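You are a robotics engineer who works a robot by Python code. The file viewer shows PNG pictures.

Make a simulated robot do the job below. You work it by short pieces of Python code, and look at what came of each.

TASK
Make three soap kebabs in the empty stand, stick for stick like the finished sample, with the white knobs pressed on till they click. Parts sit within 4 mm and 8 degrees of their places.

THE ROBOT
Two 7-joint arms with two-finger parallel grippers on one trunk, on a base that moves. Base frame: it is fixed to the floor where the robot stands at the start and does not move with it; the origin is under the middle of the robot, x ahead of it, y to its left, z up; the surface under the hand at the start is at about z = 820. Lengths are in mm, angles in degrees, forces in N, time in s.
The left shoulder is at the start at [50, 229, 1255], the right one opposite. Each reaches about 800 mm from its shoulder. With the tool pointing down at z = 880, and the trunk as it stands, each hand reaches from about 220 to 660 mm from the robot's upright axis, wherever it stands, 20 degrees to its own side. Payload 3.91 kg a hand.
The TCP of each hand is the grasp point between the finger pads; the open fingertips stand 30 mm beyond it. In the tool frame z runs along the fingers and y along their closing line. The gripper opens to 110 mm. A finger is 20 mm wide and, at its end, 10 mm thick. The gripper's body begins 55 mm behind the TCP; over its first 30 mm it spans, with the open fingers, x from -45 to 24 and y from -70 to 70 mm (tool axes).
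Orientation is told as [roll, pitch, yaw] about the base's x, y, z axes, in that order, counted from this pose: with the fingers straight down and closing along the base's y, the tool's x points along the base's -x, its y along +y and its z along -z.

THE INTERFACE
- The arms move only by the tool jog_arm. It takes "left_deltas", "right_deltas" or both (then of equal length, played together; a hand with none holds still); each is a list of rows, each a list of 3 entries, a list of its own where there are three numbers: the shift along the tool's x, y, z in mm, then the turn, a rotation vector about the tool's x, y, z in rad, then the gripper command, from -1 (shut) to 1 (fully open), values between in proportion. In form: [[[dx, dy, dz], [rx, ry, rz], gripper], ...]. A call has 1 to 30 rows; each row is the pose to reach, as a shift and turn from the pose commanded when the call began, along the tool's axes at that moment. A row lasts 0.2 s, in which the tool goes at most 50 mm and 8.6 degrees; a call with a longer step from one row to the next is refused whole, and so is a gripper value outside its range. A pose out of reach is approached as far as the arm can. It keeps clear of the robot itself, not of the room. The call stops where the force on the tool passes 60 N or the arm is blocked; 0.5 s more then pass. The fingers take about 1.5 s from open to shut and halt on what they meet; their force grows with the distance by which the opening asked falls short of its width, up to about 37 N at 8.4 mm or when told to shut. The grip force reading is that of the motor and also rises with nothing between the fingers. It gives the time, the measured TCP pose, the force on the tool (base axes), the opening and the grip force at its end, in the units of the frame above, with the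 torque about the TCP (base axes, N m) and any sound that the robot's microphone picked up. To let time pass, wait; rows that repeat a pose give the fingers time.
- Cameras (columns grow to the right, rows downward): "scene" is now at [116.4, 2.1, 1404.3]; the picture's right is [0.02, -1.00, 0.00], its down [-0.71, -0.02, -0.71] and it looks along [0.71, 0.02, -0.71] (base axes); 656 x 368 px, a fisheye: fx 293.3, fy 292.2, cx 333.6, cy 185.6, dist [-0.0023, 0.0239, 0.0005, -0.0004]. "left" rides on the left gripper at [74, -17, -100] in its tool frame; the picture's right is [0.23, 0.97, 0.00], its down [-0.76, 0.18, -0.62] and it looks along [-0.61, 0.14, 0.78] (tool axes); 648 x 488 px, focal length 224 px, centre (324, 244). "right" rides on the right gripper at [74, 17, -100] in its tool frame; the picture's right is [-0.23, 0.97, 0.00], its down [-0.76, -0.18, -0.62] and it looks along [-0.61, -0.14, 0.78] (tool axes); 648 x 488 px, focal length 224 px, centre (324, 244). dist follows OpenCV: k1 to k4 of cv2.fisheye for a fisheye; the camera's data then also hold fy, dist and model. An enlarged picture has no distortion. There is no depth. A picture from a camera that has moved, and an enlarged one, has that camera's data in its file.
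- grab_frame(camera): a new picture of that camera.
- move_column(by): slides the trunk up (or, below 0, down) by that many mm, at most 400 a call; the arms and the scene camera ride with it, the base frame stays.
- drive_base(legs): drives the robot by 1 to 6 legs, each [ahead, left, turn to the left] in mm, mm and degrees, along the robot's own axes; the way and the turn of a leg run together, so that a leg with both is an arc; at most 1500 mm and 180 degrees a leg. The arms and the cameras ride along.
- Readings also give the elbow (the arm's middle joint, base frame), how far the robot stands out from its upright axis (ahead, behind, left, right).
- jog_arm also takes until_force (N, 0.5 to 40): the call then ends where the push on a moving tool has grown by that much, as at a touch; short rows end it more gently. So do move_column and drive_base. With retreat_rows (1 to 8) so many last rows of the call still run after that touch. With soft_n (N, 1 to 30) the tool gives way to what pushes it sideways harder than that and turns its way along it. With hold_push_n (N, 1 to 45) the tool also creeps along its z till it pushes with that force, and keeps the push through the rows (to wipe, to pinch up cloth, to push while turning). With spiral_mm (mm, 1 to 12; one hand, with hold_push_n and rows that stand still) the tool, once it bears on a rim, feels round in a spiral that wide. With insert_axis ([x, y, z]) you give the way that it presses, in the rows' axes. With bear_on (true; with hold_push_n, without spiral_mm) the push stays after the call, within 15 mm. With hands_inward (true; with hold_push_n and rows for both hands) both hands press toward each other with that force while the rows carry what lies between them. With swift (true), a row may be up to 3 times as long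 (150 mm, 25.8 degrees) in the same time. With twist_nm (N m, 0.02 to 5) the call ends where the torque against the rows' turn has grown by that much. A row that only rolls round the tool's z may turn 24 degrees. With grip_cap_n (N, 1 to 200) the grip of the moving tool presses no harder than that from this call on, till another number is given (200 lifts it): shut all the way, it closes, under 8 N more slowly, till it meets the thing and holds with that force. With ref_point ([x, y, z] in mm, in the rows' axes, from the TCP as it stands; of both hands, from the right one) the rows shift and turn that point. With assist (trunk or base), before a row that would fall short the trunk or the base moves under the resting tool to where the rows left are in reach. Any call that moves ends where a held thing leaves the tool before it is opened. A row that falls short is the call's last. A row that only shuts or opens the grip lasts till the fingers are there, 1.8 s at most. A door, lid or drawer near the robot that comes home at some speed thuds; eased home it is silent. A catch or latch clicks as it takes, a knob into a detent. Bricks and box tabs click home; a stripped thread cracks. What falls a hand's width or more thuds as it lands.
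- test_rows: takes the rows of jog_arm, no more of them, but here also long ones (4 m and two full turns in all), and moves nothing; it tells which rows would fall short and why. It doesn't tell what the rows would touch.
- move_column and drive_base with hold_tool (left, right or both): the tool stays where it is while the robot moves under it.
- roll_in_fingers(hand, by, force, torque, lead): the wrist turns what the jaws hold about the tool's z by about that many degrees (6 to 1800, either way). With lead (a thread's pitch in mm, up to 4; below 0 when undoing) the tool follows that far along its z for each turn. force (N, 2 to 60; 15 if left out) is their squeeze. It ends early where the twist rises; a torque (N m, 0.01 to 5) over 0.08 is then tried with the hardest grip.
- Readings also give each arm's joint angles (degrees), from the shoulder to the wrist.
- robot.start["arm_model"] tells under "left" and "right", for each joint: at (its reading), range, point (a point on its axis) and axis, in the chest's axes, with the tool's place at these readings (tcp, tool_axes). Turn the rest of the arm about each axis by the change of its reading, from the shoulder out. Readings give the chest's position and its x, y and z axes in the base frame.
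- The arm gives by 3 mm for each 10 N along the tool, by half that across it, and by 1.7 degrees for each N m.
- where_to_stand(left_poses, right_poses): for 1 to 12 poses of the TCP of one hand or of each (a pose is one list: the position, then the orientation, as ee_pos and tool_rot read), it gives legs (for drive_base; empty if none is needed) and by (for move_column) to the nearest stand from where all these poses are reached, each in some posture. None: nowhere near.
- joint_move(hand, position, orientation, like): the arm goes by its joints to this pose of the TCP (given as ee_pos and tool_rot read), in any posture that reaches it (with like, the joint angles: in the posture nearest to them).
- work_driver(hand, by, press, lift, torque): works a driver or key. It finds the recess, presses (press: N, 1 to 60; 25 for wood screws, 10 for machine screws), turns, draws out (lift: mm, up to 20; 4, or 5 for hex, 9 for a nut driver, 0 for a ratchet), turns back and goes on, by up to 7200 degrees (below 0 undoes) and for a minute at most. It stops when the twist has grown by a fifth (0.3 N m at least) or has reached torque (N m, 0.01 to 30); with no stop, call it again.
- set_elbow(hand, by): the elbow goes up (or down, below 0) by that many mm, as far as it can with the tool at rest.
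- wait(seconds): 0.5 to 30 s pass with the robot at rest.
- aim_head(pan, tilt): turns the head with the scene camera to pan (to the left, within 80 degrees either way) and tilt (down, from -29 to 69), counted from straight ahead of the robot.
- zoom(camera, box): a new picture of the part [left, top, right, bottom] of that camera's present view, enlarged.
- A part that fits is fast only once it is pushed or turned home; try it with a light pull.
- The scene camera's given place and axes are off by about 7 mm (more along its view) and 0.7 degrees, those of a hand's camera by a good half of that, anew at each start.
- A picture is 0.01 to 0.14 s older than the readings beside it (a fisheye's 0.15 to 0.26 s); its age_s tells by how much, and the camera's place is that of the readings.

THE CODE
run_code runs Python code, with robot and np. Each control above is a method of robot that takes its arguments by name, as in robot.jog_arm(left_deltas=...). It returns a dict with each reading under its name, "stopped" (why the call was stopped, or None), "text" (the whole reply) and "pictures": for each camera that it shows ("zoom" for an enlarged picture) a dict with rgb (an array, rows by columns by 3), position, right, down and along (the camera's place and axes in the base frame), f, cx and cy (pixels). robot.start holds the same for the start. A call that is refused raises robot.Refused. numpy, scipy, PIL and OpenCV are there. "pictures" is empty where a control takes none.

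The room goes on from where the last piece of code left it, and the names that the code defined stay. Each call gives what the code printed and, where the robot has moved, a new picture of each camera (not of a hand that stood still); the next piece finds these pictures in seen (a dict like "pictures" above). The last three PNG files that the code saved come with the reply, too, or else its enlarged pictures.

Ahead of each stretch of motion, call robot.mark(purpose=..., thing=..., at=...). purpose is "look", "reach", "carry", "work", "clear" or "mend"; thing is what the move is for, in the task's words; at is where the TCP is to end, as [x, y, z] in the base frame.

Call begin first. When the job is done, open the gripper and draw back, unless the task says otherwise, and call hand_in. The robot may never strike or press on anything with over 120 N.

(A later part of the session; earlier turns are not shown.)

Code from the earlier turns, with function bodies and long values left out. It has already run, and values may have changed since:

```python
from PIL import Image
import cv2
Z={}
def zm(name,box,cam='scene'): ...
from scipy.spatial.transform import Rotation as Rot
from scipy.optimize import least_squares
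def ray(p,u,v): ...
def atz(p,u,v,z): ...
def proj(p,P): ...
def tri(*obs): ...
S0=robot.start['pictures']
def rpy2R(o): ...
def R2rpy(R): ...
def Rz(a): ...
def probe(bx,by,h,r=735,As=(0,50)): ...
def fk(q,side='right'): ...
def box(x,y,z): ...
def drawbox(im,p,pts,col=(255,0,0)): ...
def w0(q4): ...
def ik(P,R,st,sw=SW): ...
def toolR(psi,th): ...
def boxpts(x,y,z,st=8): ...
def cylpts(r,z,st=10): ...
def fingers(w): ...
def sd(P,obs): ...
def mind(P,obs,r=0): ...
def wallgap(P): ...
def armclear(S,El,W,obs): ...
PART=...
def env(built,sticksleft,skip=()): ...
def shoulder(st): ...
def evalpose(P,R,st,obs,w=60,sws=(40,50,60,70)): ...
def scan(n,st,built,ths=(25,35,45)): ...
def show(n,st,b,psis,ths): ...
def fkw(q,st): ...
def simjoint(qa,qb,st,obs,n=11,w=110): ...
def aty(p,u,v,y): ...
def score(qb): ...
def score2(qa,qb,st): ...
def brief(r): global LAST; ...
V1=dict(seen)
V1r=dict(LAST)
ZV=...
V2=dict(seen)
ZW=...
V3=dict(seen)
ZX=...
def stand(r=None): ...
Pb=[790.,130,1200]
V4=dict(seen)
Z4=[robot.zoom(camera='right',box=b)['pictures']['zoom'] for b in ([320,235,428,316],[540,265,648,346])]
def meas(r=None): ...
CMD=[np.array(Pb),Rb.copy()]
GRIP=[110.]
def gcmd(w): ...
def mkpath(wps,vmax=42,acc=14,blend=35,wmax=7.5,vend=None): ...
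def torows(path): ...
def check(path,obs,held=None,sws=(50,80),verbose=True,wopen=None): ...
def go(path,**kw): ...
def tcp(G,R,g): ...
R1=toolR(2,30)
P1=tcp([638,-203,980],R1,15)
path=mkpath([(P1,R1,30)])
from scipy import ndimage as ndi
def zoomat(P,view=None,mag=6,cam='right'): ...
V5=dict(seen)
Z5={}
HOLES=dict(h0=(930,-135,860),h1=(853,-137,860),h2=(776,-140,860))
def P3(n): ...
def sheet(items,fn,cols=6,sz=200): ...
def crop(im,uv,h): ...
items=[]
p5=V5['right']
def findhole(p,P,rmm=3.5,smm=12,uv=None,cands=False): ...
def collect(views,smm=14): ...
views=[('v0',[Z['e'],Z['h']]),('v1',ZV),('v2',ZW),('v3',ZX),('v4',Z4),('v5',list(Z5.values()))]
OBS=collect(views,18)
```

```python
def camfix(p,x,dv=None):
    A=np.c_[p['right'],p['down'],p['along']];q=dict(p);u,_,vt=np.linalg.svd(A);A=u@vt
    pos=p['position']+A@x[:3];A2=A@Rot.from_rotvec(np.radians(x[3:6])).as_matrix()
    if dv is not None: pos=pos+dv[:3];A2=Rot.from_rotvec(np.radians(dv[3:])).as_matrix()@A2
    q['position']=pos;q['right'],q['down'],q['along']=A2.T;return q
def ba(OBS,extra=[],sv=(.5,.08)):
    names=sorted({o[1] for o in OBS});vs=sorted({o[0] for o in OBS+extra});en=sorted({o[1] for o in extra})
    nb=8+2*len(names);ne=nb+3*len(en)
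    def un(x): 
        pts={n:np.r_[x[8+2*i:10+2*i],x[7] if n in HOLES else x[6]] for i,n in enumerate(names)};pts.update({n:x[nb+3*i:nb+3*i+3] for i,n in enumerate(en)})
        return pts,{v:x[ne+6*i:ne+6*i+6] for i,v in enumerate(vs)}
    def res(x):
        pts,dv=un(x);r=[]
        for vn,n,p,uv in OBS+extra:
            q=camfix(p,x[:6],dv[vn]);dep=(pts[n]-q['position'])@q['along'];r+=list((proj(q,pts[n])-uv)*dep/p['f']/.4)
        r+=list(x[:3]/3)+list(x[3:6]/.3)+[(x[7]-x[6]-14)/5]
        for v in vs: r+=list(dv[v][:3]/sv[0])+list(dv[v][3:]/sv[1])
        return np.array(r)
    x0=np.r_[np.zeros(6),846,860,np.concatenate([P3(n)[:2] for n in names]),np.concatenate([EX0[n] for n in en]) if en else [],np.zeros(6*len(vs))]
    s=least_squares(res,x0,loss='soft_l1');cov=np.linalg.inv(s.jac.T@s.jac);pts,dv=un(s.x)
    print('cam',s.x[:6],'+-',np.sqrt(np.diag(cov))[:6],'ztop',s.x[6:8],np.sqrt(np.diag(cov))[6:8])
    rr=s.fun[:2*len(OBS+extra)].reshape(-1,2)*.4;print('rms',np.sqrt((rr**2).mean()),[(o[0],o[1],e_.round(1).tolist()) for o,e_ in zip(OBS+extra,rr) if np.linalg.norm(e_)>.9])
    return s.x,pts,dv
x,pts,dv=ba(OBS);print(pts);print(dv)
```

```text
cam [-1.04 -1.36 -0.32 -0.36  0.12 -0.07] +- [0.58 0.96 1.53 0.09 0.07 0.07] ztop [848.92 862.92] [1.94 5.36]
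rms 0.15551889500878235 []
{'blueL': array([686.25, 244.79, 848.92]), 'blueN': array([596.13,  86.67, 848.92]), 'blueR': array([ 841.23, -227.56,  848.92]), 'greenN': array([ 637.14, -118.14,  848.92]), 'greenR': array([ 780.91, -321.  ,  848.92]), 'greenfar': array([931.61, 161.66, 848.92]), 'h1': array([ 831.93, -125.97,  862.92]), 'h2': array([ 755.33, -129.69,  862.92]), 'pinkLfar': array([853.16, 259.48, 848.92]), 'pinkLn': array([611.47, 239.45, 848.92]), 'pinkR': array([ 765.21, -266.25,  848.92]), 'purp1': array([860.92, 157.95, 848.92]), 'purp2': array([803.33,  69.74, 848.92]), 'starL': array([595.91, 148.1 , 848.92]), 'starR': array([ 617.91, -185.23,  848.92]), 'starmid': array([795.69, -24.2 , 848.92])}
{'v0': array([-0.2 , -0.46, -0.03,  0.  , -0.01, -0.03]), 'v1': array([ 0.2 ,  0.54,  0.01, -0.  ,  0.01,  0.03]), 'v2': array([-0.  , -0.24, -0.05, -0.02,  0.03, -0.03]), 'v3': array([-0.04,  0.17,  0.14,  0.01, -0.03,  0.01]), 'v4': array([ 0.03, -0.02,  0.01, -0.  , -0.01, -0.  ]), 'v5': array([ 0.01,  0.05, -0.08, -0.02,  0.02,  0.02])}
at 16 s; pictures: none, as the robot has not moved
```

```python
CX=x[:6].copy();ZT=849.
def F(p): return camfix(p,CX)
for n in pts:
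    if n in PART: PART[n]=tuple(pts[n][:2])
s0,s1,s2a=F(Z5['s0']),F(Z5['s1']),F(Z5['s2a']);e_,v1=F(Z['e']),F(ZV[0])
print('collar1',tri((s0,356,273),(e_,455,328)))
print('collar2',tri((s1,280,293),(e_,294,358),(v1,330,197)))
print('collar3',tri((s2a,309,256),(e_,143,389),(v1,173,235)))
print('holder1',tri((s0,371,286),(e_,440,280)))
print('holder2',tri((s1,262,314),(e_,288,309),(v1,325,145)))
print('holder3',tri((s2a,258,284),(e_,145,339),(v1,176,183)))
print('tip1',tri((s0,251,164),(Z['f'],146,399)),[atz(s0,251,164,z) for z in(965,975,985)])
print('tip2',[atz(s1,429,118,z) for z in(965,975,985)])
Zc=zoomat((262,150),mag=5);Zb=zoomat((470,235));Zk=zoomat((414,200));Zl=zoomat((285,90),mag=4)
Image.fromarray(np.vstack([np.hstack([Zc['rgb'],Zb['rgb']]),np.hstack([Zk['rgb'],Zl['rgb']])])).save('st.png')
Image.fromarray(np.hstack([ZV[1]['rgb'],ZV[2]['rgb']])).save('v1.png')
```

```text
collar1 (array([ 673.9, -201.1,  875.8]), [0.4, 0.4])
collar2 (array([ 676.8, -256.9,  875.1]), [0.2, 1.2, 1.1])
collar3 (array([ 679.3, -311.9,  875.9]), [0.3, 1.4, 1.1])
holder1 (array([ 673.7, -201.1,  851. ]), [1.0, 1.0])
holder2 (array([ 676.9, -256.7,  849.4]), [0.4, 1.4, 1.0])
holder3 (array([ 679.7, -312.1,  849.6]), [0.7, 1.4, 0.7])
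tip1 (array([ 675.6, -200.1,  975.9]), [0.8, 0.8]) [array([ 677.13, -199.04,  965.  ]), array([ 675.08, -200.47,  975.  ]), array([ 673.02, -201.91,  985.  ])]
tip2 [array([ 680.06, -260.73,  965.  ]), array([ 677.82, -258.12,  975.  ]), array([ 675.57, -255.51,  985.  ])]
at 16 s; pictures: st.png, v1.png
```

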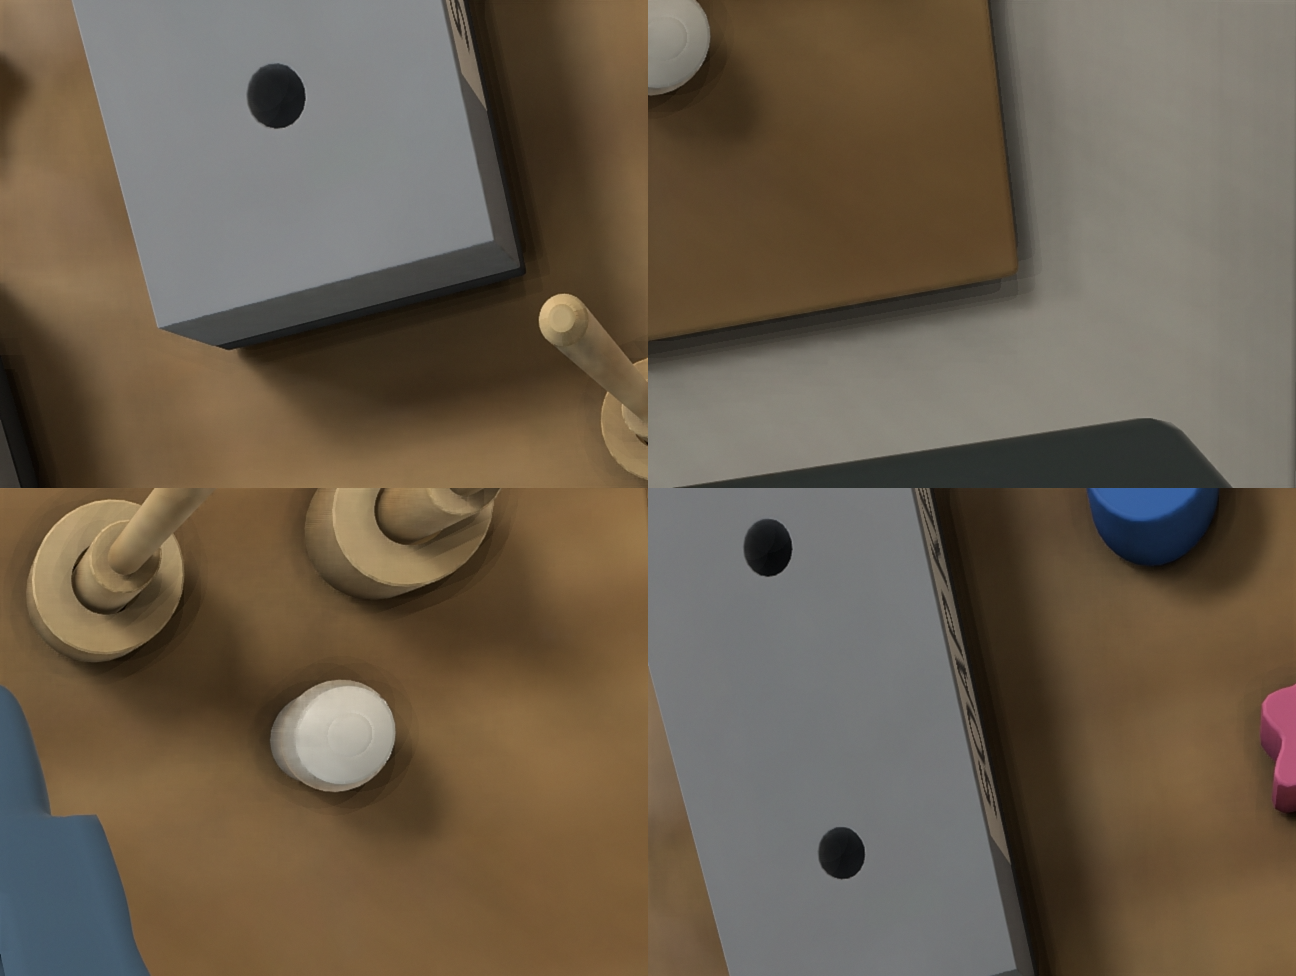

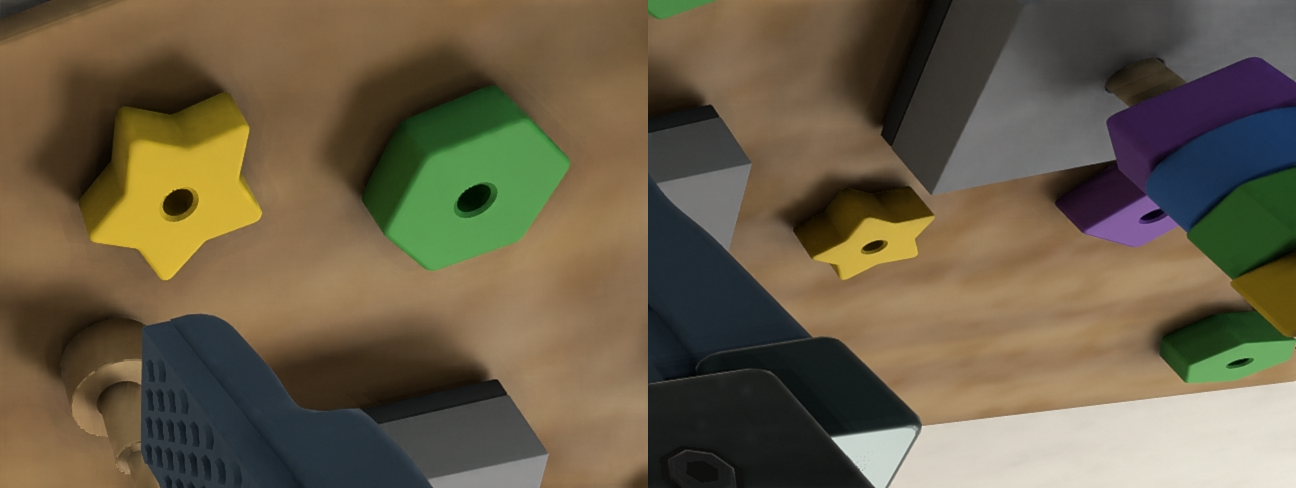

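```python
zc=F(Zc);va,vb=F(ZV[1]),F(ZV[2])
print('top corner',tri((zc,160,328),(va,549,455),(vb,102,163)));print('bottom',tri((zc,232,349),(va,500,380),(vb,63,105)))
print('star tip top/bottom',atz(va,249,125,849),atz(va,232,94,830),atz(va,232,94,828),atz(va,232,94,832))
def ortho(p,c,half,res=8,ax=((0,-1,0),(-1,0,0)),hv=None):
    "plane picture round c; right=ax[0], down=ax[1]"
    hv=hv or half;a=np.arange(-half*res,half*res)/res;b=np.arange(-hv*res,hv*res)/res;A,B=np.meshgrid(a,b)
    P=np.array(c,float)+A.reshape(-1,1)*np.array(ax[0],float)+B.reshape(-1,1)*np.array(ax[1],float);uv=proj(p,P).reshape(*A.shape,2).astype(np.float32)
    return cv2.remap(np.ascontiguousarray(p['rgb']),uv[...,0],uv[...,1],cv2.INTER_CUBIC)
for n in ('h1','h2'):
    p=F(Z5[n]);h=findhole(p,P3(n),6,14);c=atz(p,*h[0],865);el=cv2.ellipse2Poly((int(h[2][0][0]*100),int(h[2][0][1]*100)),(int(h[2][1][0]*50+50),int(h[2][1][1]*50+50)),int(h[2][2]),0,360,10)/100
    print(n,c,2*np.mean([np.linalg.norm(atz(p,*q,865)-c) for q in el]))
print('handle d',np.linalg.norm(atz(s0,323,275,876)-atz(s0,390,271,876)),'tip d',np.linalg.norm(atz(s0,224,168,975)-atz(s0,281,168,975)))
zl=F(Zl);a=atz(zc,493,240,865);dirx=Rz(2.8)@[1,0,0]
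Image.fromarray(ortho(zl,a+dirx*95+[0,0,-17],70,6,(dirx,(0,0,-1)),22)).save('lab.png')
```

```text
top corner (array([711.3, -94.6, 868.1]), [0.3, 0.3, 0.5])
bottom (array([711.5, -94.7, 834.9]), [0.5, 0.7, 0.2])
star tip top/bottom [ 602.57 -170.62  849.  ] [ 604.22 -169.68  830.  ] [ 605.29 -169.17  828.  ] [ 603.15 -170.19  832.  ]
h1 [ 830.66 -126.7   865.  ] 13.294715144738264
h2 [ 754.62 -130.38  865.  ] 13.202890881688853
handle d 11.877097451122125 tip d 5.981370003516242
at 16 s; pictures: lab.png
```

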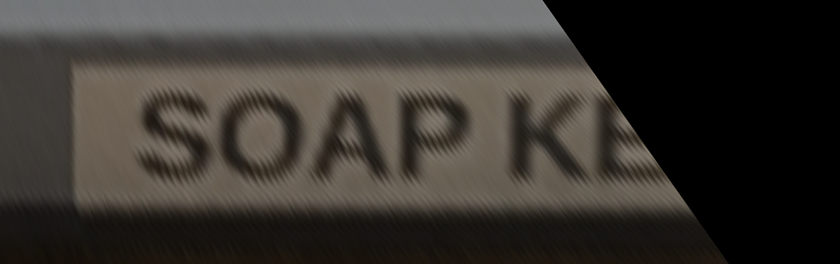

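```python
ZB=832.;ZT=850.;ZS_=868.
for n in ('h1','h2'):
    p=F(Z5[n]);HOLES[n]=atz(p,*findhole(p,P3(n),6,14)[0],ZS_)
HOLES['h0']=2*HOLES['h1']-HOLES['h2'];print(HOLES)
PART['knobN']=tuple(atz(F(Zk),350,734-488,856)[:2]);PART['knob3']=tuple(atz(F(V3['right']),222,153,854)[:2]);PART['knobF']=tuple(atz(F(V4['right']),589,305,854)[:2])
print({n:np.round(v).tolist() for n,v in PART.items()})
STK={0:(674,-201),1:(677,-257),2:(679.5,-312)}   # loose sticks
SAMPLE=[(696,160),(700,84),(704,8)]
BUILT={}  # hole -> (radius, top)
def env2(skip=()):
    o=dict(sstand=(655,745,-34,202,868),stand=(711,952,-174,-84,868))
    for i,(x,y) in enumerate(SAMPLE): o[f'sk{i}']=(x,y,23,974);o[f'skn{i}']=(x,y,11,998)
    for n,(rad,top) in BUILT.items(): o['k'+n]=(*HOLES[n][:2],rad,min(top,974));o['kn'+n]=(*HOLES[n][:2],4 if top<990 else 11,max(top,984))
    for i,(x,y) in enumerate(((674,-201),(677,-257),(679.5,-312))): o[f'hold{i}']=(x,y,14.5,850)
    for i,(x,y) in STK.items(): o[f'st{i}']=(x,y,4,980);o[f'col{i}']=(x,y,6,876)
    for n,(x,y) in PART.items(): o[n]=(x,y,10,857) if 'knob' in n else (x,y,20,850)
    for s in skip: o.pop(s,None)
    return o
def off(): return meas()[0]-CMD[0]
P2=tcp([674.1,-201,900],R1,15)-off()
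path=mkpath([(P2,R1,26)],vmax=25,acc=10);check(path,env2())
robot.mark(purpose='reach',thing='first stick',at=P2.tolist())
r=go(path)
Zg=zoomat((324,225));Zt=zoomat([674,-201,978],F(seen['right']))
```

```text
{'h0': array([ 903.6 , -124.18,  868.  ]), 'h1': array([ 828.47, -127.82,  868.  ]), 'h2': array([ 753.33, -131.46,  868.  ])}
{'pinkLfar': [853.0, 259.0], 'pinkLn': [611.0, 239.0], 'pinkR': [765.0, -266.0], 'blueL': [686.0, 245.0], 'blueN': [596.0, 87.0], 'blueR': [841.0, -228.0], 'starL': [596.0, 148.0], 'starmid': [796.0, -24.0], 'starR': [618.0, -185.0], 'greenfar': [932.0, 162.0], 'greenN': [637.0, -118.0], 'greenR': [781.0, -321.0], 'purp1': [861.0, 158.0], 'purp2': [803.0, 70.0], 'purpR': [931, -282], 'knobF': [984.0, -186.0], 'knobN': [640.0, -296.0], 'knob3': [762.0, 246.0]}
rows 6 grip clr (8.7, 'st0', 5) arm clr (22, 'wall', 0) D 289 345 | every row is in reach
stop: None | t 17.4 pos [667.9, -200.0, 914.5] rot [-0.1, 30.1, -177.9] F [0.8, 0.3, 0.9] w 27.2 0.0 q [-43.4, 15.3, 61.3, 118.9, -140.8, 71.9, 11.9] el [281.5, -262.6, 1032.5] chest [109.5, 54.6, 1253.6]
  > right joints allow a turn about the tool's z of: [200.0, -200.0]
  > stops so far: 1
  meas-cmd [0.89 1.52 0.72] [ 0.09 -0.1   0.15]
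at 17 s; pictures: scene, right, 198_zoom.png, 199_zoom.png
```

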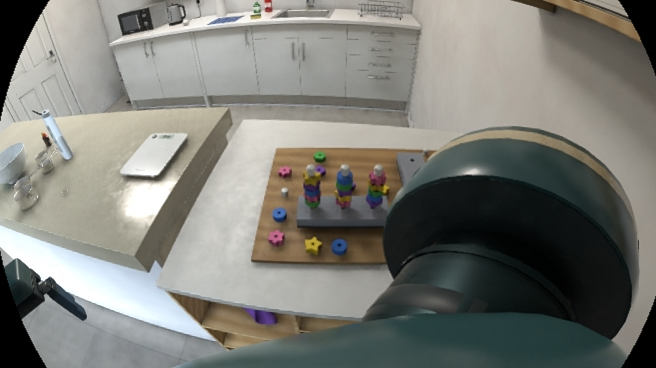

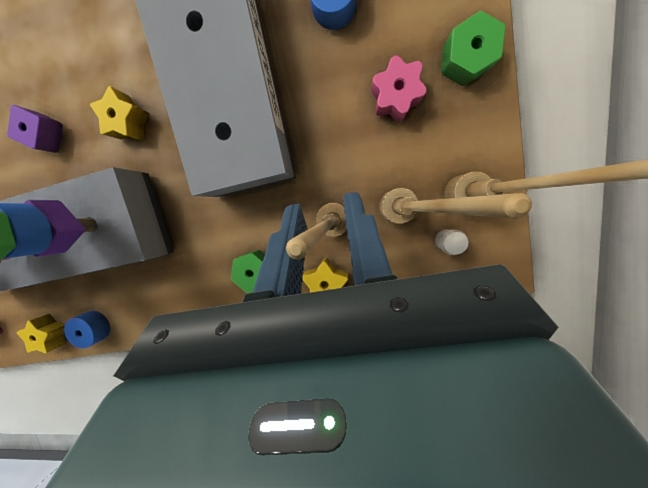

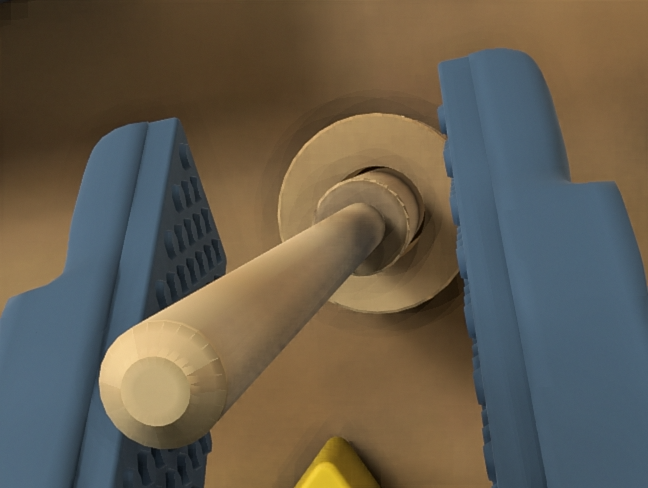

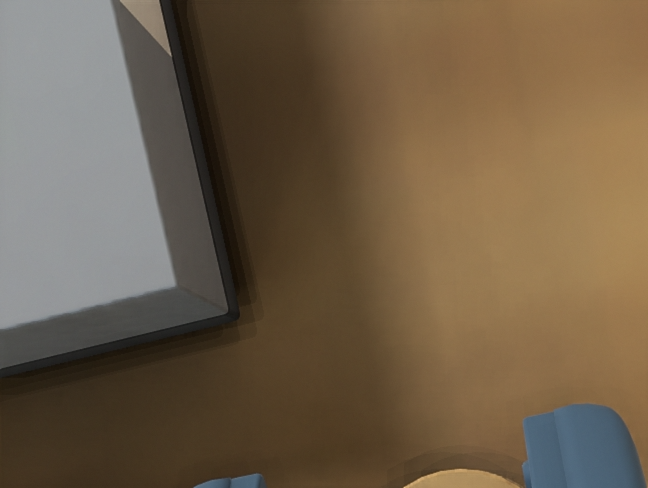

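```python
g=robot.grab_frame(camera='right');print({k:v for k,v in g.items() if k not in('pictures','text')});print(g['pictures']['right']['position'],seen['right']['position'],Zg['position'],LAST['pictures']['right']['position'] if LAST['pictures'] else None)
V6=g['pictures']['right'];Z6={n:zoomat(P3(n),F(V6)) for n in ('h1','h2','pinkR','greenR','starmid','purp2','greenN','starR','blueN','starL')}
Z6['s']=zoomat((322,225),V6);Z6['tip2']=zoomat((500,205),V6);Z6['c']=zoomat((240,180),V6,5)
O6=collect([('v6',list(Z6.values()))],6)
Image.fromarray(np.hstack([Z6['tip2']['rgb'],Z6['c']['rgb']])).save('st.png')
```

```text
{'stopped': None, 'taken': ''}
[ 681.7 -217.4 1040.2] [ 681.7 -217.4 1040.2] [ 681.7 -217.4 1040.2] None
at 17 s; pictures: holes.png, st.png
```

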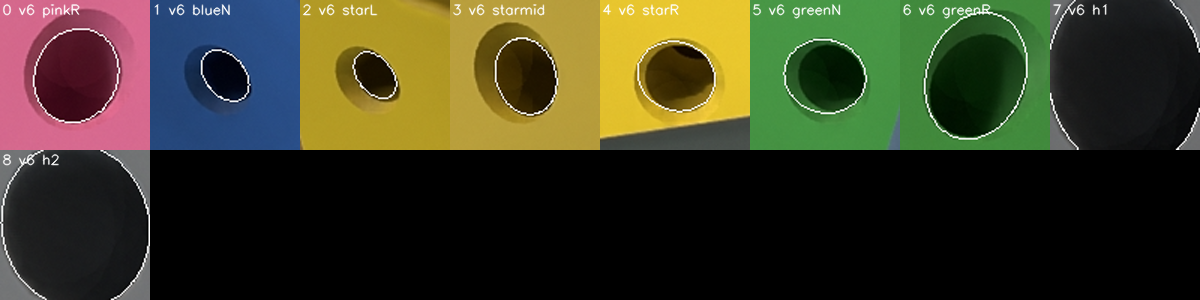

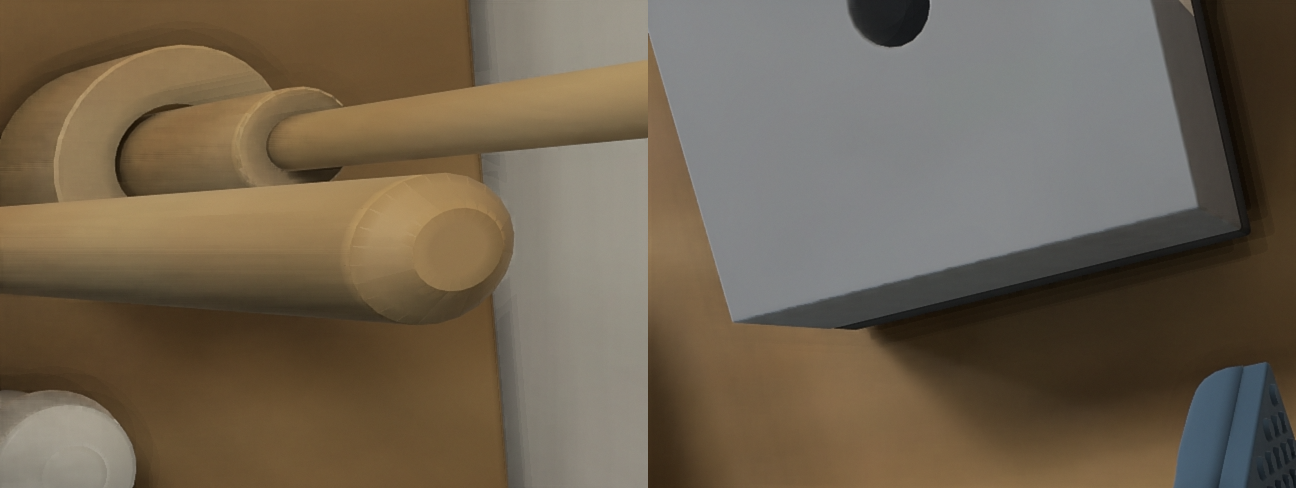

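```python
A=np.array
EXT=[('v5','tip1',Z5['s0'],A([251,164.])),('v6','tip1',Zg,A([155,391.])),('v5','tip2',Z5['s1'],A([429,118.])),('v6','tip2',Z6['tip2'],A([458,249.])),
('v5','cl',Zc,A([160,328.])),('v6','cl',Z6['c'],A([83,322.])),('v1','cl',ZV[1],A([549,455.])),('v5','cr',Zc,A([493,240.])),('v6','cr',Z6['c'],A([550,207.])),
('v5','col1',Z5['s0'],A([356,273.])),('v6','col1',Zg,A([363,226.])),('v0','col1',Z['e'],A([455,328.])),('v5','hol1',Z5['s0'],A([371,286.])),('v6','hol1',Zg,A([375,213.])),('v0','hol1',Z['e'],A([440,280.]))]
EX0=dict(tip1=[674,-201,978],tip2=[677,-257,978],cl=[711,-94,868],cr=[715,-170,868],col1=[674,-201,876],hol1=[674,-201,850])
OBS=OBS+O6
x,pts,dv=ba(OBS,EXT);print({k:v for k,v in pts.items() if k in EX0 or k in HOLES});print(dv['v5'],dv['v6'])
def mount(p,r):
    P,R=meas(r);return R.T@(p['position']-P),R.T@np.c_[p['right'],p['down'],p['along']]
print(mount(S0['right'],robot.start),mount(V1['right'],V1r),mount(V6,LAST),sep='\n')
```

```text
cam [-1.02 -1.32  0.18 -0.36  0.12 -0.08] +- [0.51 0.92 1.46 0.08 0.06 0.07] ztop [848.76 867.33] [1.84 3.29]
rms 0.1645013782796878 []
{'h1': array([ 828.93, -127.25,  867.33]), 'h2': array([ 753.67, -130.92,  867.33]), 'cl': array([711.33, -93.97, 868.6 ]), 'col1': array([ 674.01, -201.33,  875.76]), 'cr': array([ 715.48, -172.78,  867.83]), 'hol1': array([ 674.1 , -201.14,  850.66]), 'tip1': array([ 673.84, -201.11,  981.73]), 'tip2': array([ 676.49, -255.87,  981.83])}
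[ 0.35  0.41  0.16 -0.03 -0.    0.01] [-0.35 -0.3  -0.94  0.01  0.03  0.01]
(array([ 73.7,  17.3, -99.9]), array([[-0.23, -0.76, -0.61],
       [ 0.97, -0.18, -0.14],
       [-0.  , -0.62,  0.78]]))
(array([  75.51,   15.63, -101.24]), array([[-0.23, -0.76, -0.61],
       [ 0.97, -0.18, -0.14],
       [ 0.  , -0.62,  0.78]]))
(array([  74.42,   17.72, -102.18]), array([[-0.23, -0.76, -0.61],
       [ 0.97, -0.18, -0.14],
       [-0.  , -0.62,  0.78]]))
at 17 s; pictures: none, as the robot has not moved
```

```python
CX=x[:6].copy()
mR=mount(S0['right'],robot.start)
Pl,Rl=np.array(robot.start['left_ee_pos']),rpy2R(robot.start['left_tool_rot']);pl=S0['left'];print(Rl.T@(pl['position']-Pl));print((Rl.T@np.c_[pl['right'],pl['down'],pl['along']]).round(4).tolist(),mR[1].round(4).tolist())
al=-A([73.7,17.2,-100.])+[0,0,0];MT=A([73.7,17.2,-100.]);al=A([-.6052,-.1412,.7835]);al/=np.linalg.norm(al);rt=np.cross([0,0,-1.],al);rt/=np.linalg.norm(rt);MR=np.c_[rt,np.cross(al,rt),al];print(MR.round(4).tolist())
def toolof(p):
    Am=np.c_[p['right'],p['down'],p['along']];u,_,vt=np.linalg.svd(Am);R=(u@vt)@MR.T;return p['position']-R@MT,R
def pic(): return robot.grab_frame(camera='right')['pictures']['right']
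def now(): return toolof(pic())
P,R=toolof(V6);print(P,R2rpy(R),P-CMD[0])
zg=F(Zg)
for nm,uv,z in (('tip',(155,391),981.8),('col',(363,226),875.8),('hol',(375,213),850.5)): X=atz(zg,*uv,z);print(nm,X,R.T@(X-P))
# finger inner edges at the tip (x=10,z=30)
for uv in ((178,118),(439,62)):
    o,dd=ray(zg,*uv);o=R.T@(o-P);dd=R.T@dd;print(o+dd*(30-o[2])/dd[2])
```

```text
[  73.17  -17.53 -101.6 ]
[[0.2313, -0.761, -0.6062], [0.9729, 0.1813, 0.1436], [0.0007, -0.6229, 0.7823]] [[-0.2274, -0.7629, -0.6051], [0.9738, -0.1785, -0.1408], [-0.0005, -0.6213, 0.7836]]
[[-0.2272, -0.763, -0.6052], [0.9738, -0.178, -0.1412], [0.0, -0.6214, 0.7835]]
[ 667.13 -200.57  916.78] [  -0.07   29.94 -177.98] [0.12 0.95 3.  ]
tip [ 674.09 -200.6   981.8 ] [ 38.48   0.2  -52.87]
col [ 674.31 -201.18  875.8 ] [-14.25   0.91  39.09]
hol [ 674.51 -200.78  850.5 ] [-26.69   0.54  61.11]
[  9.77 -14.74  30.  ]
[ 9.91 13.99 30.  ]
at 17 s; pictures: none, as the robot has not moved
```

```python
def go(path,**kw):
    r=robot.jog_arm(right_deltas=torows(path),**kw);brief(r)
    if r['stopped']: CMD[0],CMD[1]=meas(r)
    else: CMD[0],CMD[1]=path[-1][0].copy(),path[-1][1].copy()
    GRIP[0]=path[-1][2]
    P,R=meas(r);print('  meas-cmd',P-CMD[0],np.degrees(Rot.from_matrix(R@CMD[1].T).as_rotvec()))
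    return r
def state():
    p=pic();P,R=toolof(p);print('now',P,'now-cmd',P-CMD[0],np.degrees(Rot.from_matrix(R@CMD[1].T).as_rotvec()));return p,P,R
def grip(w,**kw): return go([(CMD[0],CMD[1],w)],**kw)
robot.mark(purpose='reach',thing='first stick',at=CMD[0].tolist())
r=grip(0)
p,P,R=state();Zh=zoomat((322,225),p)
```

```text
stop: None | t 18.1 pos [667.9, -200.3, 914.5] rot [0.0, 30.1, -177.8] F [0.5, -2.1, -0.6] w 4.8 36.7 q [-43.4, 15.3, 61.3, 118.9, -140.9, 71.9, 11.9] el [281.5, -262.6, 1032.5] chest [109.5, 54.5, 1253.6]
  > right joints allow a turn about the tool's z of: [200.0, -200.0]
  > stops so far: 1
  meas-cmd [0.89 1.22 0.72] [ 0.  -0.1  0.2]
now [ 667.04 -200.91  916.76] now-cmd [0.03 0.61 2.98] [-0.    0.06  0.04]
at 18 s; pictures: scene, right, 217_zoom.png
```

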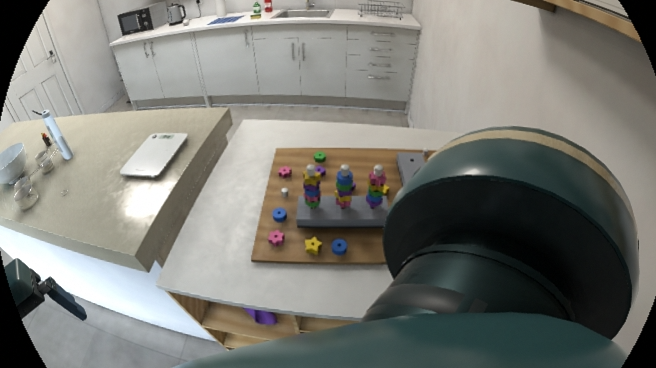

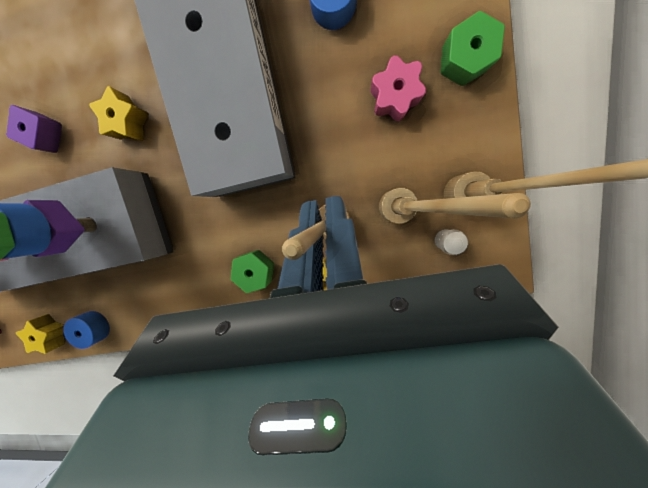

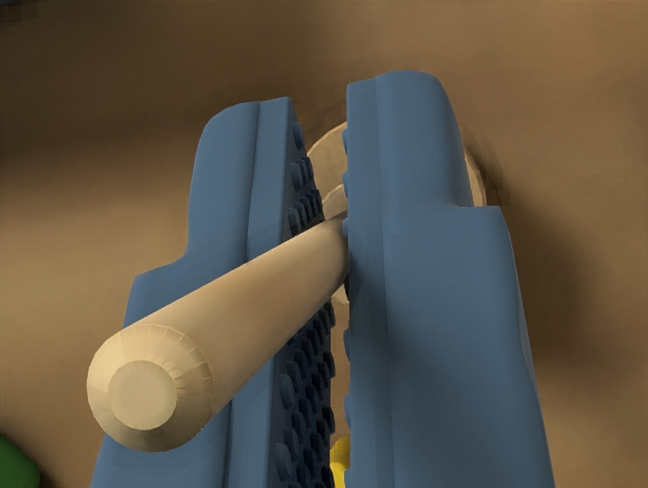

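```python
Zh0=Zh;ph0=p
x2,pts2,dv2=ba(OBS,EXT,sv=(2.5,.3))
for vn,pv,rd,cm in (('v0',S0['right'],robot.start['right_ee_pos'],None),('v1',V1['right'],V1r['right_ee_pos'],None),('v2',V2['right'],[594.2,218.3,1012.3],None),('v3',V3['right'],[660.8,329.4,1013.2],None),('v4',V4['right'],[791.2,130.9,1200.1],Pb),('v5',V5['right'],[630.1,-203,992.2],P1),('v6',V6,[667.9,-200,914.5],P2)):
    Pp,Rp=toolof(pv);print(vn,'BA-pic',dv2[vn],'read-pic',A(rd)-Pp,'cmd-pic',None if cm is None else A(cm)-Pp)
```

```text
cam [-0.45 -0.62 -0.53 -0.29  0.03 -0.06] +- [1.18 1.7  2.55 0.17 0.14 0.18] ztop [849.4  867.22] [3.56 4.41]
rms 0.11315927589492407 []
v0 BA-pic [-1.44 -1.23  0.89  0.02 -0.03 -0.01] read-pic [ 0.01 -0.14  0.11] cmd-pic None
v1 BA-pic [ 0.58  1.71  0.12 -0.17  0.06  0.02] read-pic [ 2.01  1.58 -1.26] cmd-pic None
v2 BA-pic [ 0.28 -0.51  0.43  0.    0.13 -0.04] read-pic [ 1.48 -0.94 -0.83] cmd-pic None
v3 BA-pic [-0.28  0.04  0.22  0.05 -0.04 -0.03] read-pic [-0.09  0.61  0.67] cmd-pic None
v4 BA-pic [ 0.05 -0.26 -0.02 -0.03 -0.   -0.01] read-pic [ 2.22 -0.17  0.16] cmd-pic [ 1.02 -1.07  0.06]
v5 BA-pic [ 0.82  0.68 -0.24 -0.07  0.14  0.04] read-pic [ 0.33  1.92 -1.47] cmd-pic [ 0.73  1.66 -0.68]
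v6 BA-pic [-0.15 -0.25 -1.6   0.03  0.12  0.05] read-pic [ 0.77  0.57 -2.28] cmd-pic [-0.12 -0.95 -3.  ]
at 18 s; pictures: none, as the robot has not moved
```

```python
def place(p,P,R):
    "picture as if taken with the tool at P,R (calibrated mount)"
    q=dict(p);q['position']=P+R@MT;q['right'],q['down'],q['along']=(R@MR).T;return camfix(q,CX)
def C(p): return place(p,CMD[0],CMD[1])
def Tf(p): return place(p,np.zeros(3),np.eye(3))
def onplane(p,u,v,n,X0):
    o,dd=ray(p,u,v);return o+dd*((A(X0)-o)@n)/(dd@n)
up=R1.T@[0,0,1]
for nm,pz,uv,X0 in (('tip before',Zg,(155,391),[38.48,0,-52.87]),('tip after',Zh0,(142,394),[38.48,0,-52.87])): print(nm,onplane(Tf(pz),*uv,up,X0))
print([onplane(Tf(Zh0),*uv,A([0,0,1.]),[0,0,30]) for uv in((290,97),(347,85))])
print([onplane(Tf(Z5['fing']),*uv,A([0,0,1.]),[0,0,30]) for uv in((806-648,669-488),(1094-648,606-488))])
SB=A([-36.1,-0.2,77.3])   # handle's bottom, tool frame
STK.pop(0)
HST=np.vstack([SB+up*s+A([np.cos(a)*.866,np.sin(a),np.cos(a)*.5])*(6 if s<45 else 3) for s in range(0,151,10) for a in np.arange(0,6.28,1.05)])
R2=toolR(35,30);B0=CMD[0]+CMD[1]@SB;print(B0)
def viaB(B,R,pt=None): return A(B,float)-R@(SB if pt is None else pt)
Bpre=A([904,-123.6,886])-Rz(35)@[28,0,0]
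wps=[(viaB(B0+[0,0,38],R1),R1,0),(viaB(B0+[12,40,70],toolR(4,30)),toolR(4,30),0),(viaB([790,-135,900],toolR(15,30)),toolR(15,30),0),(viaB(Bpre,R2),R2,0)]
path=mkpath(wps,vmax=36,acc=9,blend=[14,30,40]);check(path,env2(('hold0',)),HST,wopen=6)
print([ (P+R@SB).round(1).tolist() for P,R,w in path])
```

```text
tip before [ 38.48   0.2  -52.87]
tip after [ 38.53  -0.96 -52.84]
[array([ 9.77, -3.54, 30.  ]), array([ 9.78,  2.73, 30.  ])]
[array([  9.7 , -16.35,  30.  ]), array([10.  , 15.39, 30.  ])]
[ 674.38 -201.07  828.79]
rows 12 grip clr (11.0, 'st1', 0) arm clr (21, 'wall', 3) D 315 514 | every row is in reach
[[674.4, -201.1, 835.6], [674.4, -201.1, 850.8], [676.6, -193.5, 872.5], [686.6, -169.6, 891.4], [714.8, -153.9, 899.1], [747.7, -145.6, 899.5], [780.9, -139.1, 899.0], [813.6, -136.6, 896.2], [842.6, -137.6, 891.9], [863.4, -138.7, 888.7], [876.3, -139.4, 886.7], [881.1, -139.7, 886.0]]
at 18 s; pictures: scene
```

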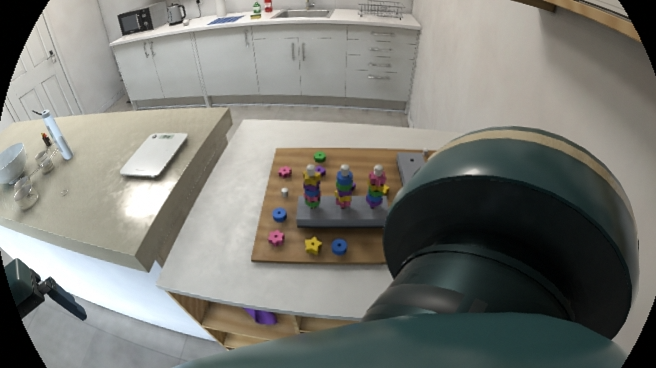

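```python
wps=[(viaB(B0+[0,0,48],R1),R1,0),(viaB(B0+[12,42,74],toolR(4,30)),toolR(4,30),0),(viaB([790,-140,902],toolR(15,30)),toolR(15,30),0),(viaB(Bpre,R2),R2,0)]
path=mkpath(wps,vmax=36,acc=8,blend=[14,30,40]);check(path,env2(('hold0',)),HST,wopen=6)
robot.mark(purpose='carry',thing='first stick',at=path[-1][0].tolist())
r=go(path);p,P,R=state()
V7=p;CM7=(CMD[0].copy(),CMD[1].copy());RD7=meas()
Z7={n:zoomat(P3(n),F(p)) for n in ('h0','starmid','purp2','purp1','greenfar','blueR')}
Z7['tip']=zoomat((322,225),p);Z7['lab']=zoomat([742,85,850],F(p),3.5)
Image.fromarray(np.vstack([np.hstack([Z7['h0']['rgb'],Z7['tip']['rgb']]),np.hstack([Z7['lab']['rgb'],Z7['purp1']['rgb']])])).save('st.png')
```

```text
rows 13 grip clr (11.0, 'st1', 0) arm clr (21, 'wall', 3) D 315 514 | every row is in reach
stop: None | t 21.7 pos [873.7, -144.3, 969.5] rot [0.0, 29.9, -145.0] F [-0.4, 0.7, 0.2] w 4.8 36.9 q [-24.3, 57.0, 47.5, 73.6, -112.9, 70.0, -22.9] el [500.9, -250.1, 1106.5] chest [109.5, 54.6, 1253.5]
  > right joints allow a turn about the tool's z of: [220.0, -150.0]
  > stops so far: 1
  meas-cmd [-1.43 -0.24 -1.49] [-0.06  0.08  0.  ]
now [ 873.59 -144.73  969.53] now-cmd [-1.54 -0.67 -1.47] [-0.08  0.24  0.01]
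at 22 s; pictures: scene, right, st.png
```

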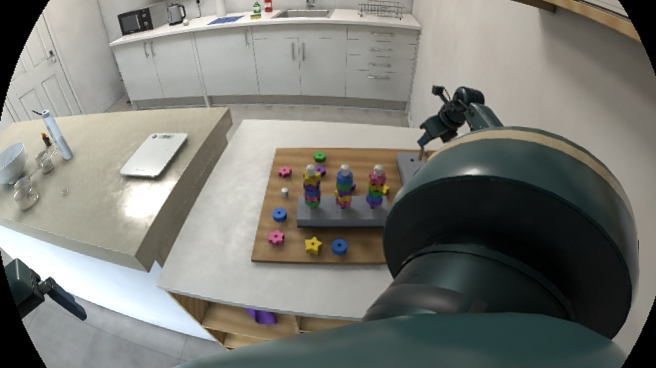

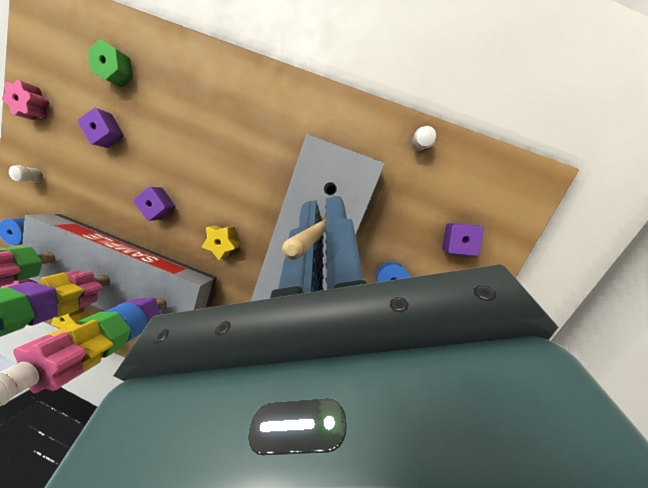

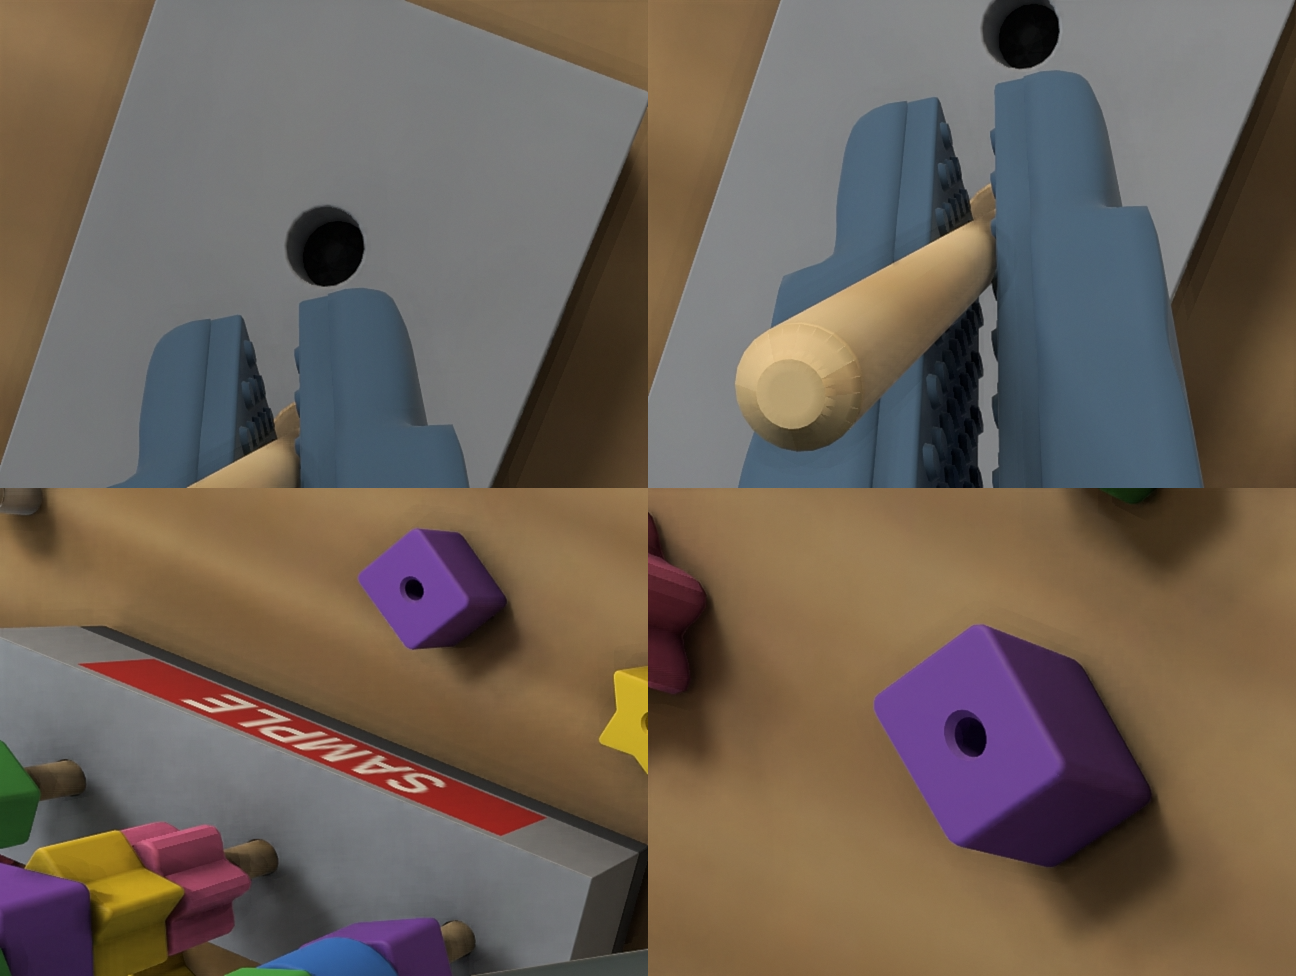

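```python
PART['purpR']=tuple(atz(F(p),466,239,850)[:2])
for n in ('purpR','pinkLfar','knobF','knob3'): Z7[n]=zoomat(P3(n)+[0,0,4],F(p))
ZSa=[zoomat(uv,p,m) for uv,m in (((85,345),3.5),((50,290),4.5))]
def circfit(p,c,r,z=None,w=.8,sign=0,n=72,dbg=None,normal=None,fixr=False,mask=None):
    "fit a level circle's edge (centre c, radius r) in picture p"
    im=ndi.gaussian_filter(p['rgb'].astype(float),(1,1,0));c=A(c,float);t=np.linspace(0,2*np.pi,n,endpoint=False);d_=np.c_[np.cos(t),np.sin(t),0*t]
    if mask is not None: d_=d_[mask(np.degrees(t))]
    for ww in (w*1.6,w,w*.6):
        s=np.linspace(-ww,ww,41);Pn=c+d_[:,None]*(r+s)[None,:,None];uv=proj(p,Pn.reshape(-1,3))
        I=np.stack([ndi.map_coordinates(im[...,k],[uv[:,1],uv[:,0]],order=1,mode='nearest') for k in range(3)],-1).reshape(len(d_),41,3)
        gr=np.gradient(I,axis=1);gm=np.linalg.norm(gr,axis=2) if not sign else sign*gr.sum(2);i=gm.argmax(1);Q=Pn[np.arange(len(d_)),i,:2];wt=np.clip(gm.max(1)/np.median(gm.max(1)),0,1)
        so=least_squares(lambda a:wt*(np.linalg.norm(Q-a[:2],axis=1)-(r if fixr else a[2])),[*c[:2],r],loss='cauchy',f_scale=.08);c[:2]=so.x[:2];r=r if fixr else so.x[2]
    if dbg is not None:
        o=np.ascontiguousarray(p['rgb']).copy()
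        for q in proj(p,c+r*d_): cv2.circle(o,(int(round(q[0])),int(round(q[1]))),1,(255,0,0),-1)
        k=p['f']/((c-p['position'])@p['along']);dbg.append((crop(o,proj(p,c),int(k*r*1.8)+8),f'r={r:.2f}'))
    return c,r,float(np.median(np.abs(so.fun)))
dbg=[]
q=F(Z7['h0']);c,rr,er=circfit(q,atz(q,325,245,868),6.5,dbg=dbg);print(c,rr,er);uvh=proj(q,c)
O7=collect([('v7',[Z7[n] for n in ('starmid','purp2','purp1','greenfar','purpR','pinkLfar')])],6)
OBS=OBS+O7+[('v7','h0',Z7['h0'],uvh)]
sheet(dbg,'dbg.png',3,300)
Image.fromarray(np.hstack([z['rgb'] for z in ZSa])).save('st.png')
```

```text
[ 903.29 -124.96  868.  ] 6.385678512995427 0.025891916013219163
at 22 s; pictures: holes.png, dbg.png, st.png
```

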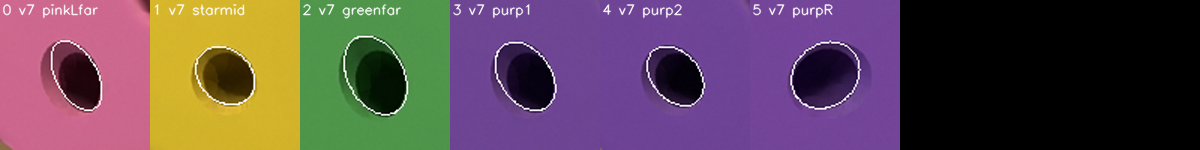

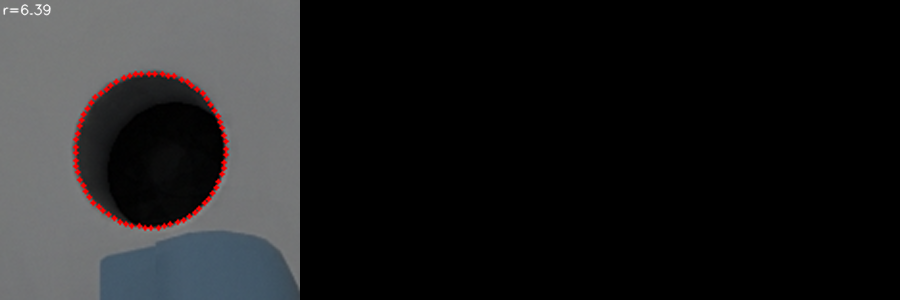

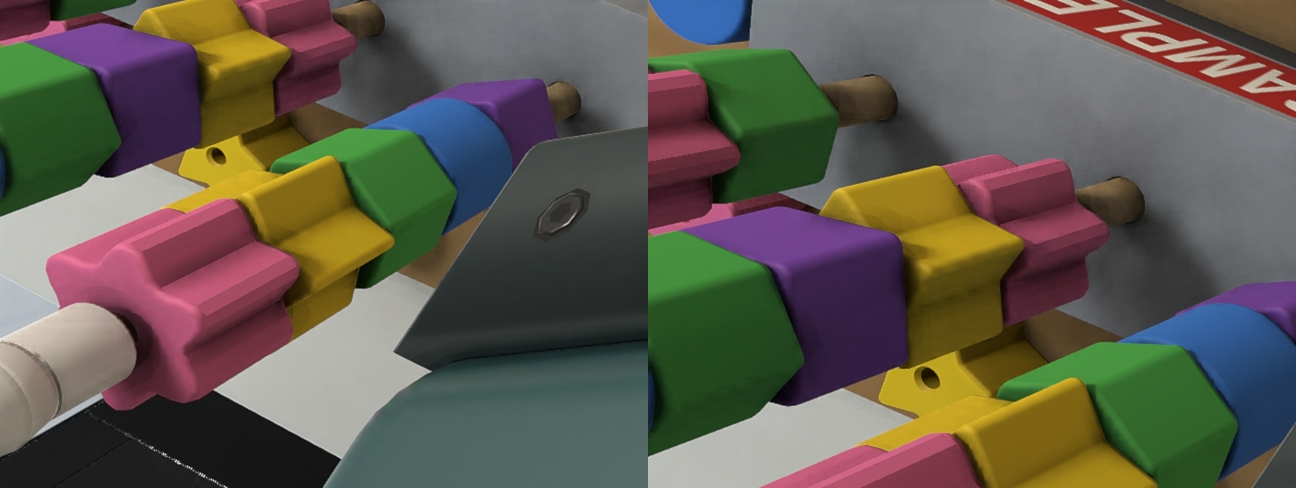

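```python
SB=A([-36.1,-0.35,77.3])+up*1.5
dz=meas()[0][2]-CMD[0][2]
def rel(pz,uv,z):
    "point of true height z, in the commanded frame"
    return atz(C(pz),*uv,z-dz)
Hc=rel(Z7['h0'],uvh,868);print(Hc,CMD[0]+CMD[1]@SB)
Z7['cor']=zoomat((345,160),V7)
def edgefit(p,a,b,w=1.5,n=40):
    "refine a level straight edge a-b"
    im=ndi.gaussian_filter(p['rgb'].astype(float),(1,1,0));a,b=A(a,float),A(b,float);t=(b-a)/np.linalg.norm(b-a);nn=np.cross([0,0,1],t)
    s=np.linspace(-w,w,61);Pn=a+(b-a)*np.linspace(0,1,n)[:,None,None]+nn*s[None,:,None];uv=proj(p,Pn.reshape(-1,3))
    I=np.stack([ndi.map_coordinates(im[...,k],[uv[:,1],uv[:,0]],order=1,mode='nearest') for k in range(3)],-1).reshape(n,61,3)
    o=s[np.linalg.norm(np.gradient(I,axis=1),axis=2).argmax(1)];return np.median(o)
def standedges(pz,H):
    q=C(pz);Rm=Rz(2.8);return [edgefit(q,H+Rm@a,H+Rm@b,2.5) for a,b in (([40,-30,0],[40,30,0]),([15,40,0],[36,40,0]),([15,-40,0],[36,-40,0]))]
E7=standedges(Z7['cor'],Hc);print(E7)
Bt=Hc+[0,0,5]
path=mkpath([(viaB(Bt+[0,0,5]-Rz(35)@[6,0,0],R2),R2,0),(viaB(Bt,R2),R2,0)],vmax=12,acc=5,blend=6)
robot.mark(purpose='carry',thing='first stick',at=path[-1][0].tolist())
r=go(path);p,P,R=state();dz=meas()[0][2]-CMD[0][2]
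Z8=zoomat([935,-123,868],F(p),5);E8=standedges(Z8,Hc);print(E8)
```

```text
[ 905.26 -124.14  869.49] [ 880.98 -139.54  887.5 ]
[np.float64(0.33333333333333304), np.float64(-0.41666666666666696), np.float64(0.25)]
stop: None | t 23.0 pos [899.0, -128.8, 957.4] rot [0.0, 29.9, -145.0] F [0.8, 0.1, -0.4] w 4.8 37.0 q [-16.4, 60.7, 37.5, 65.5, -111.3, 66.2, -24.2] el [524.4, -235.6, 1113.6] chest [109.6, 54.6, 1253.6]
  > right joints allow a turn about the tool's z of: [220.0, -150.0]
  > stops so far: 1
  meas-cmd [-0.41 -0.14 -0.59] [-0.06  0.08  0.  ]
now [ 897.57 -128.24  957.66] now-cmd [-1.84  0.42 -0.33] [-0.13  0.34  0.06]
[np.float64(1.083333333333333), np.float64(0.4166666666666665), np.float64(1.5)]
at 23 s; pictures: scene, right, 239_zoom.png, 242_zoom.png
```

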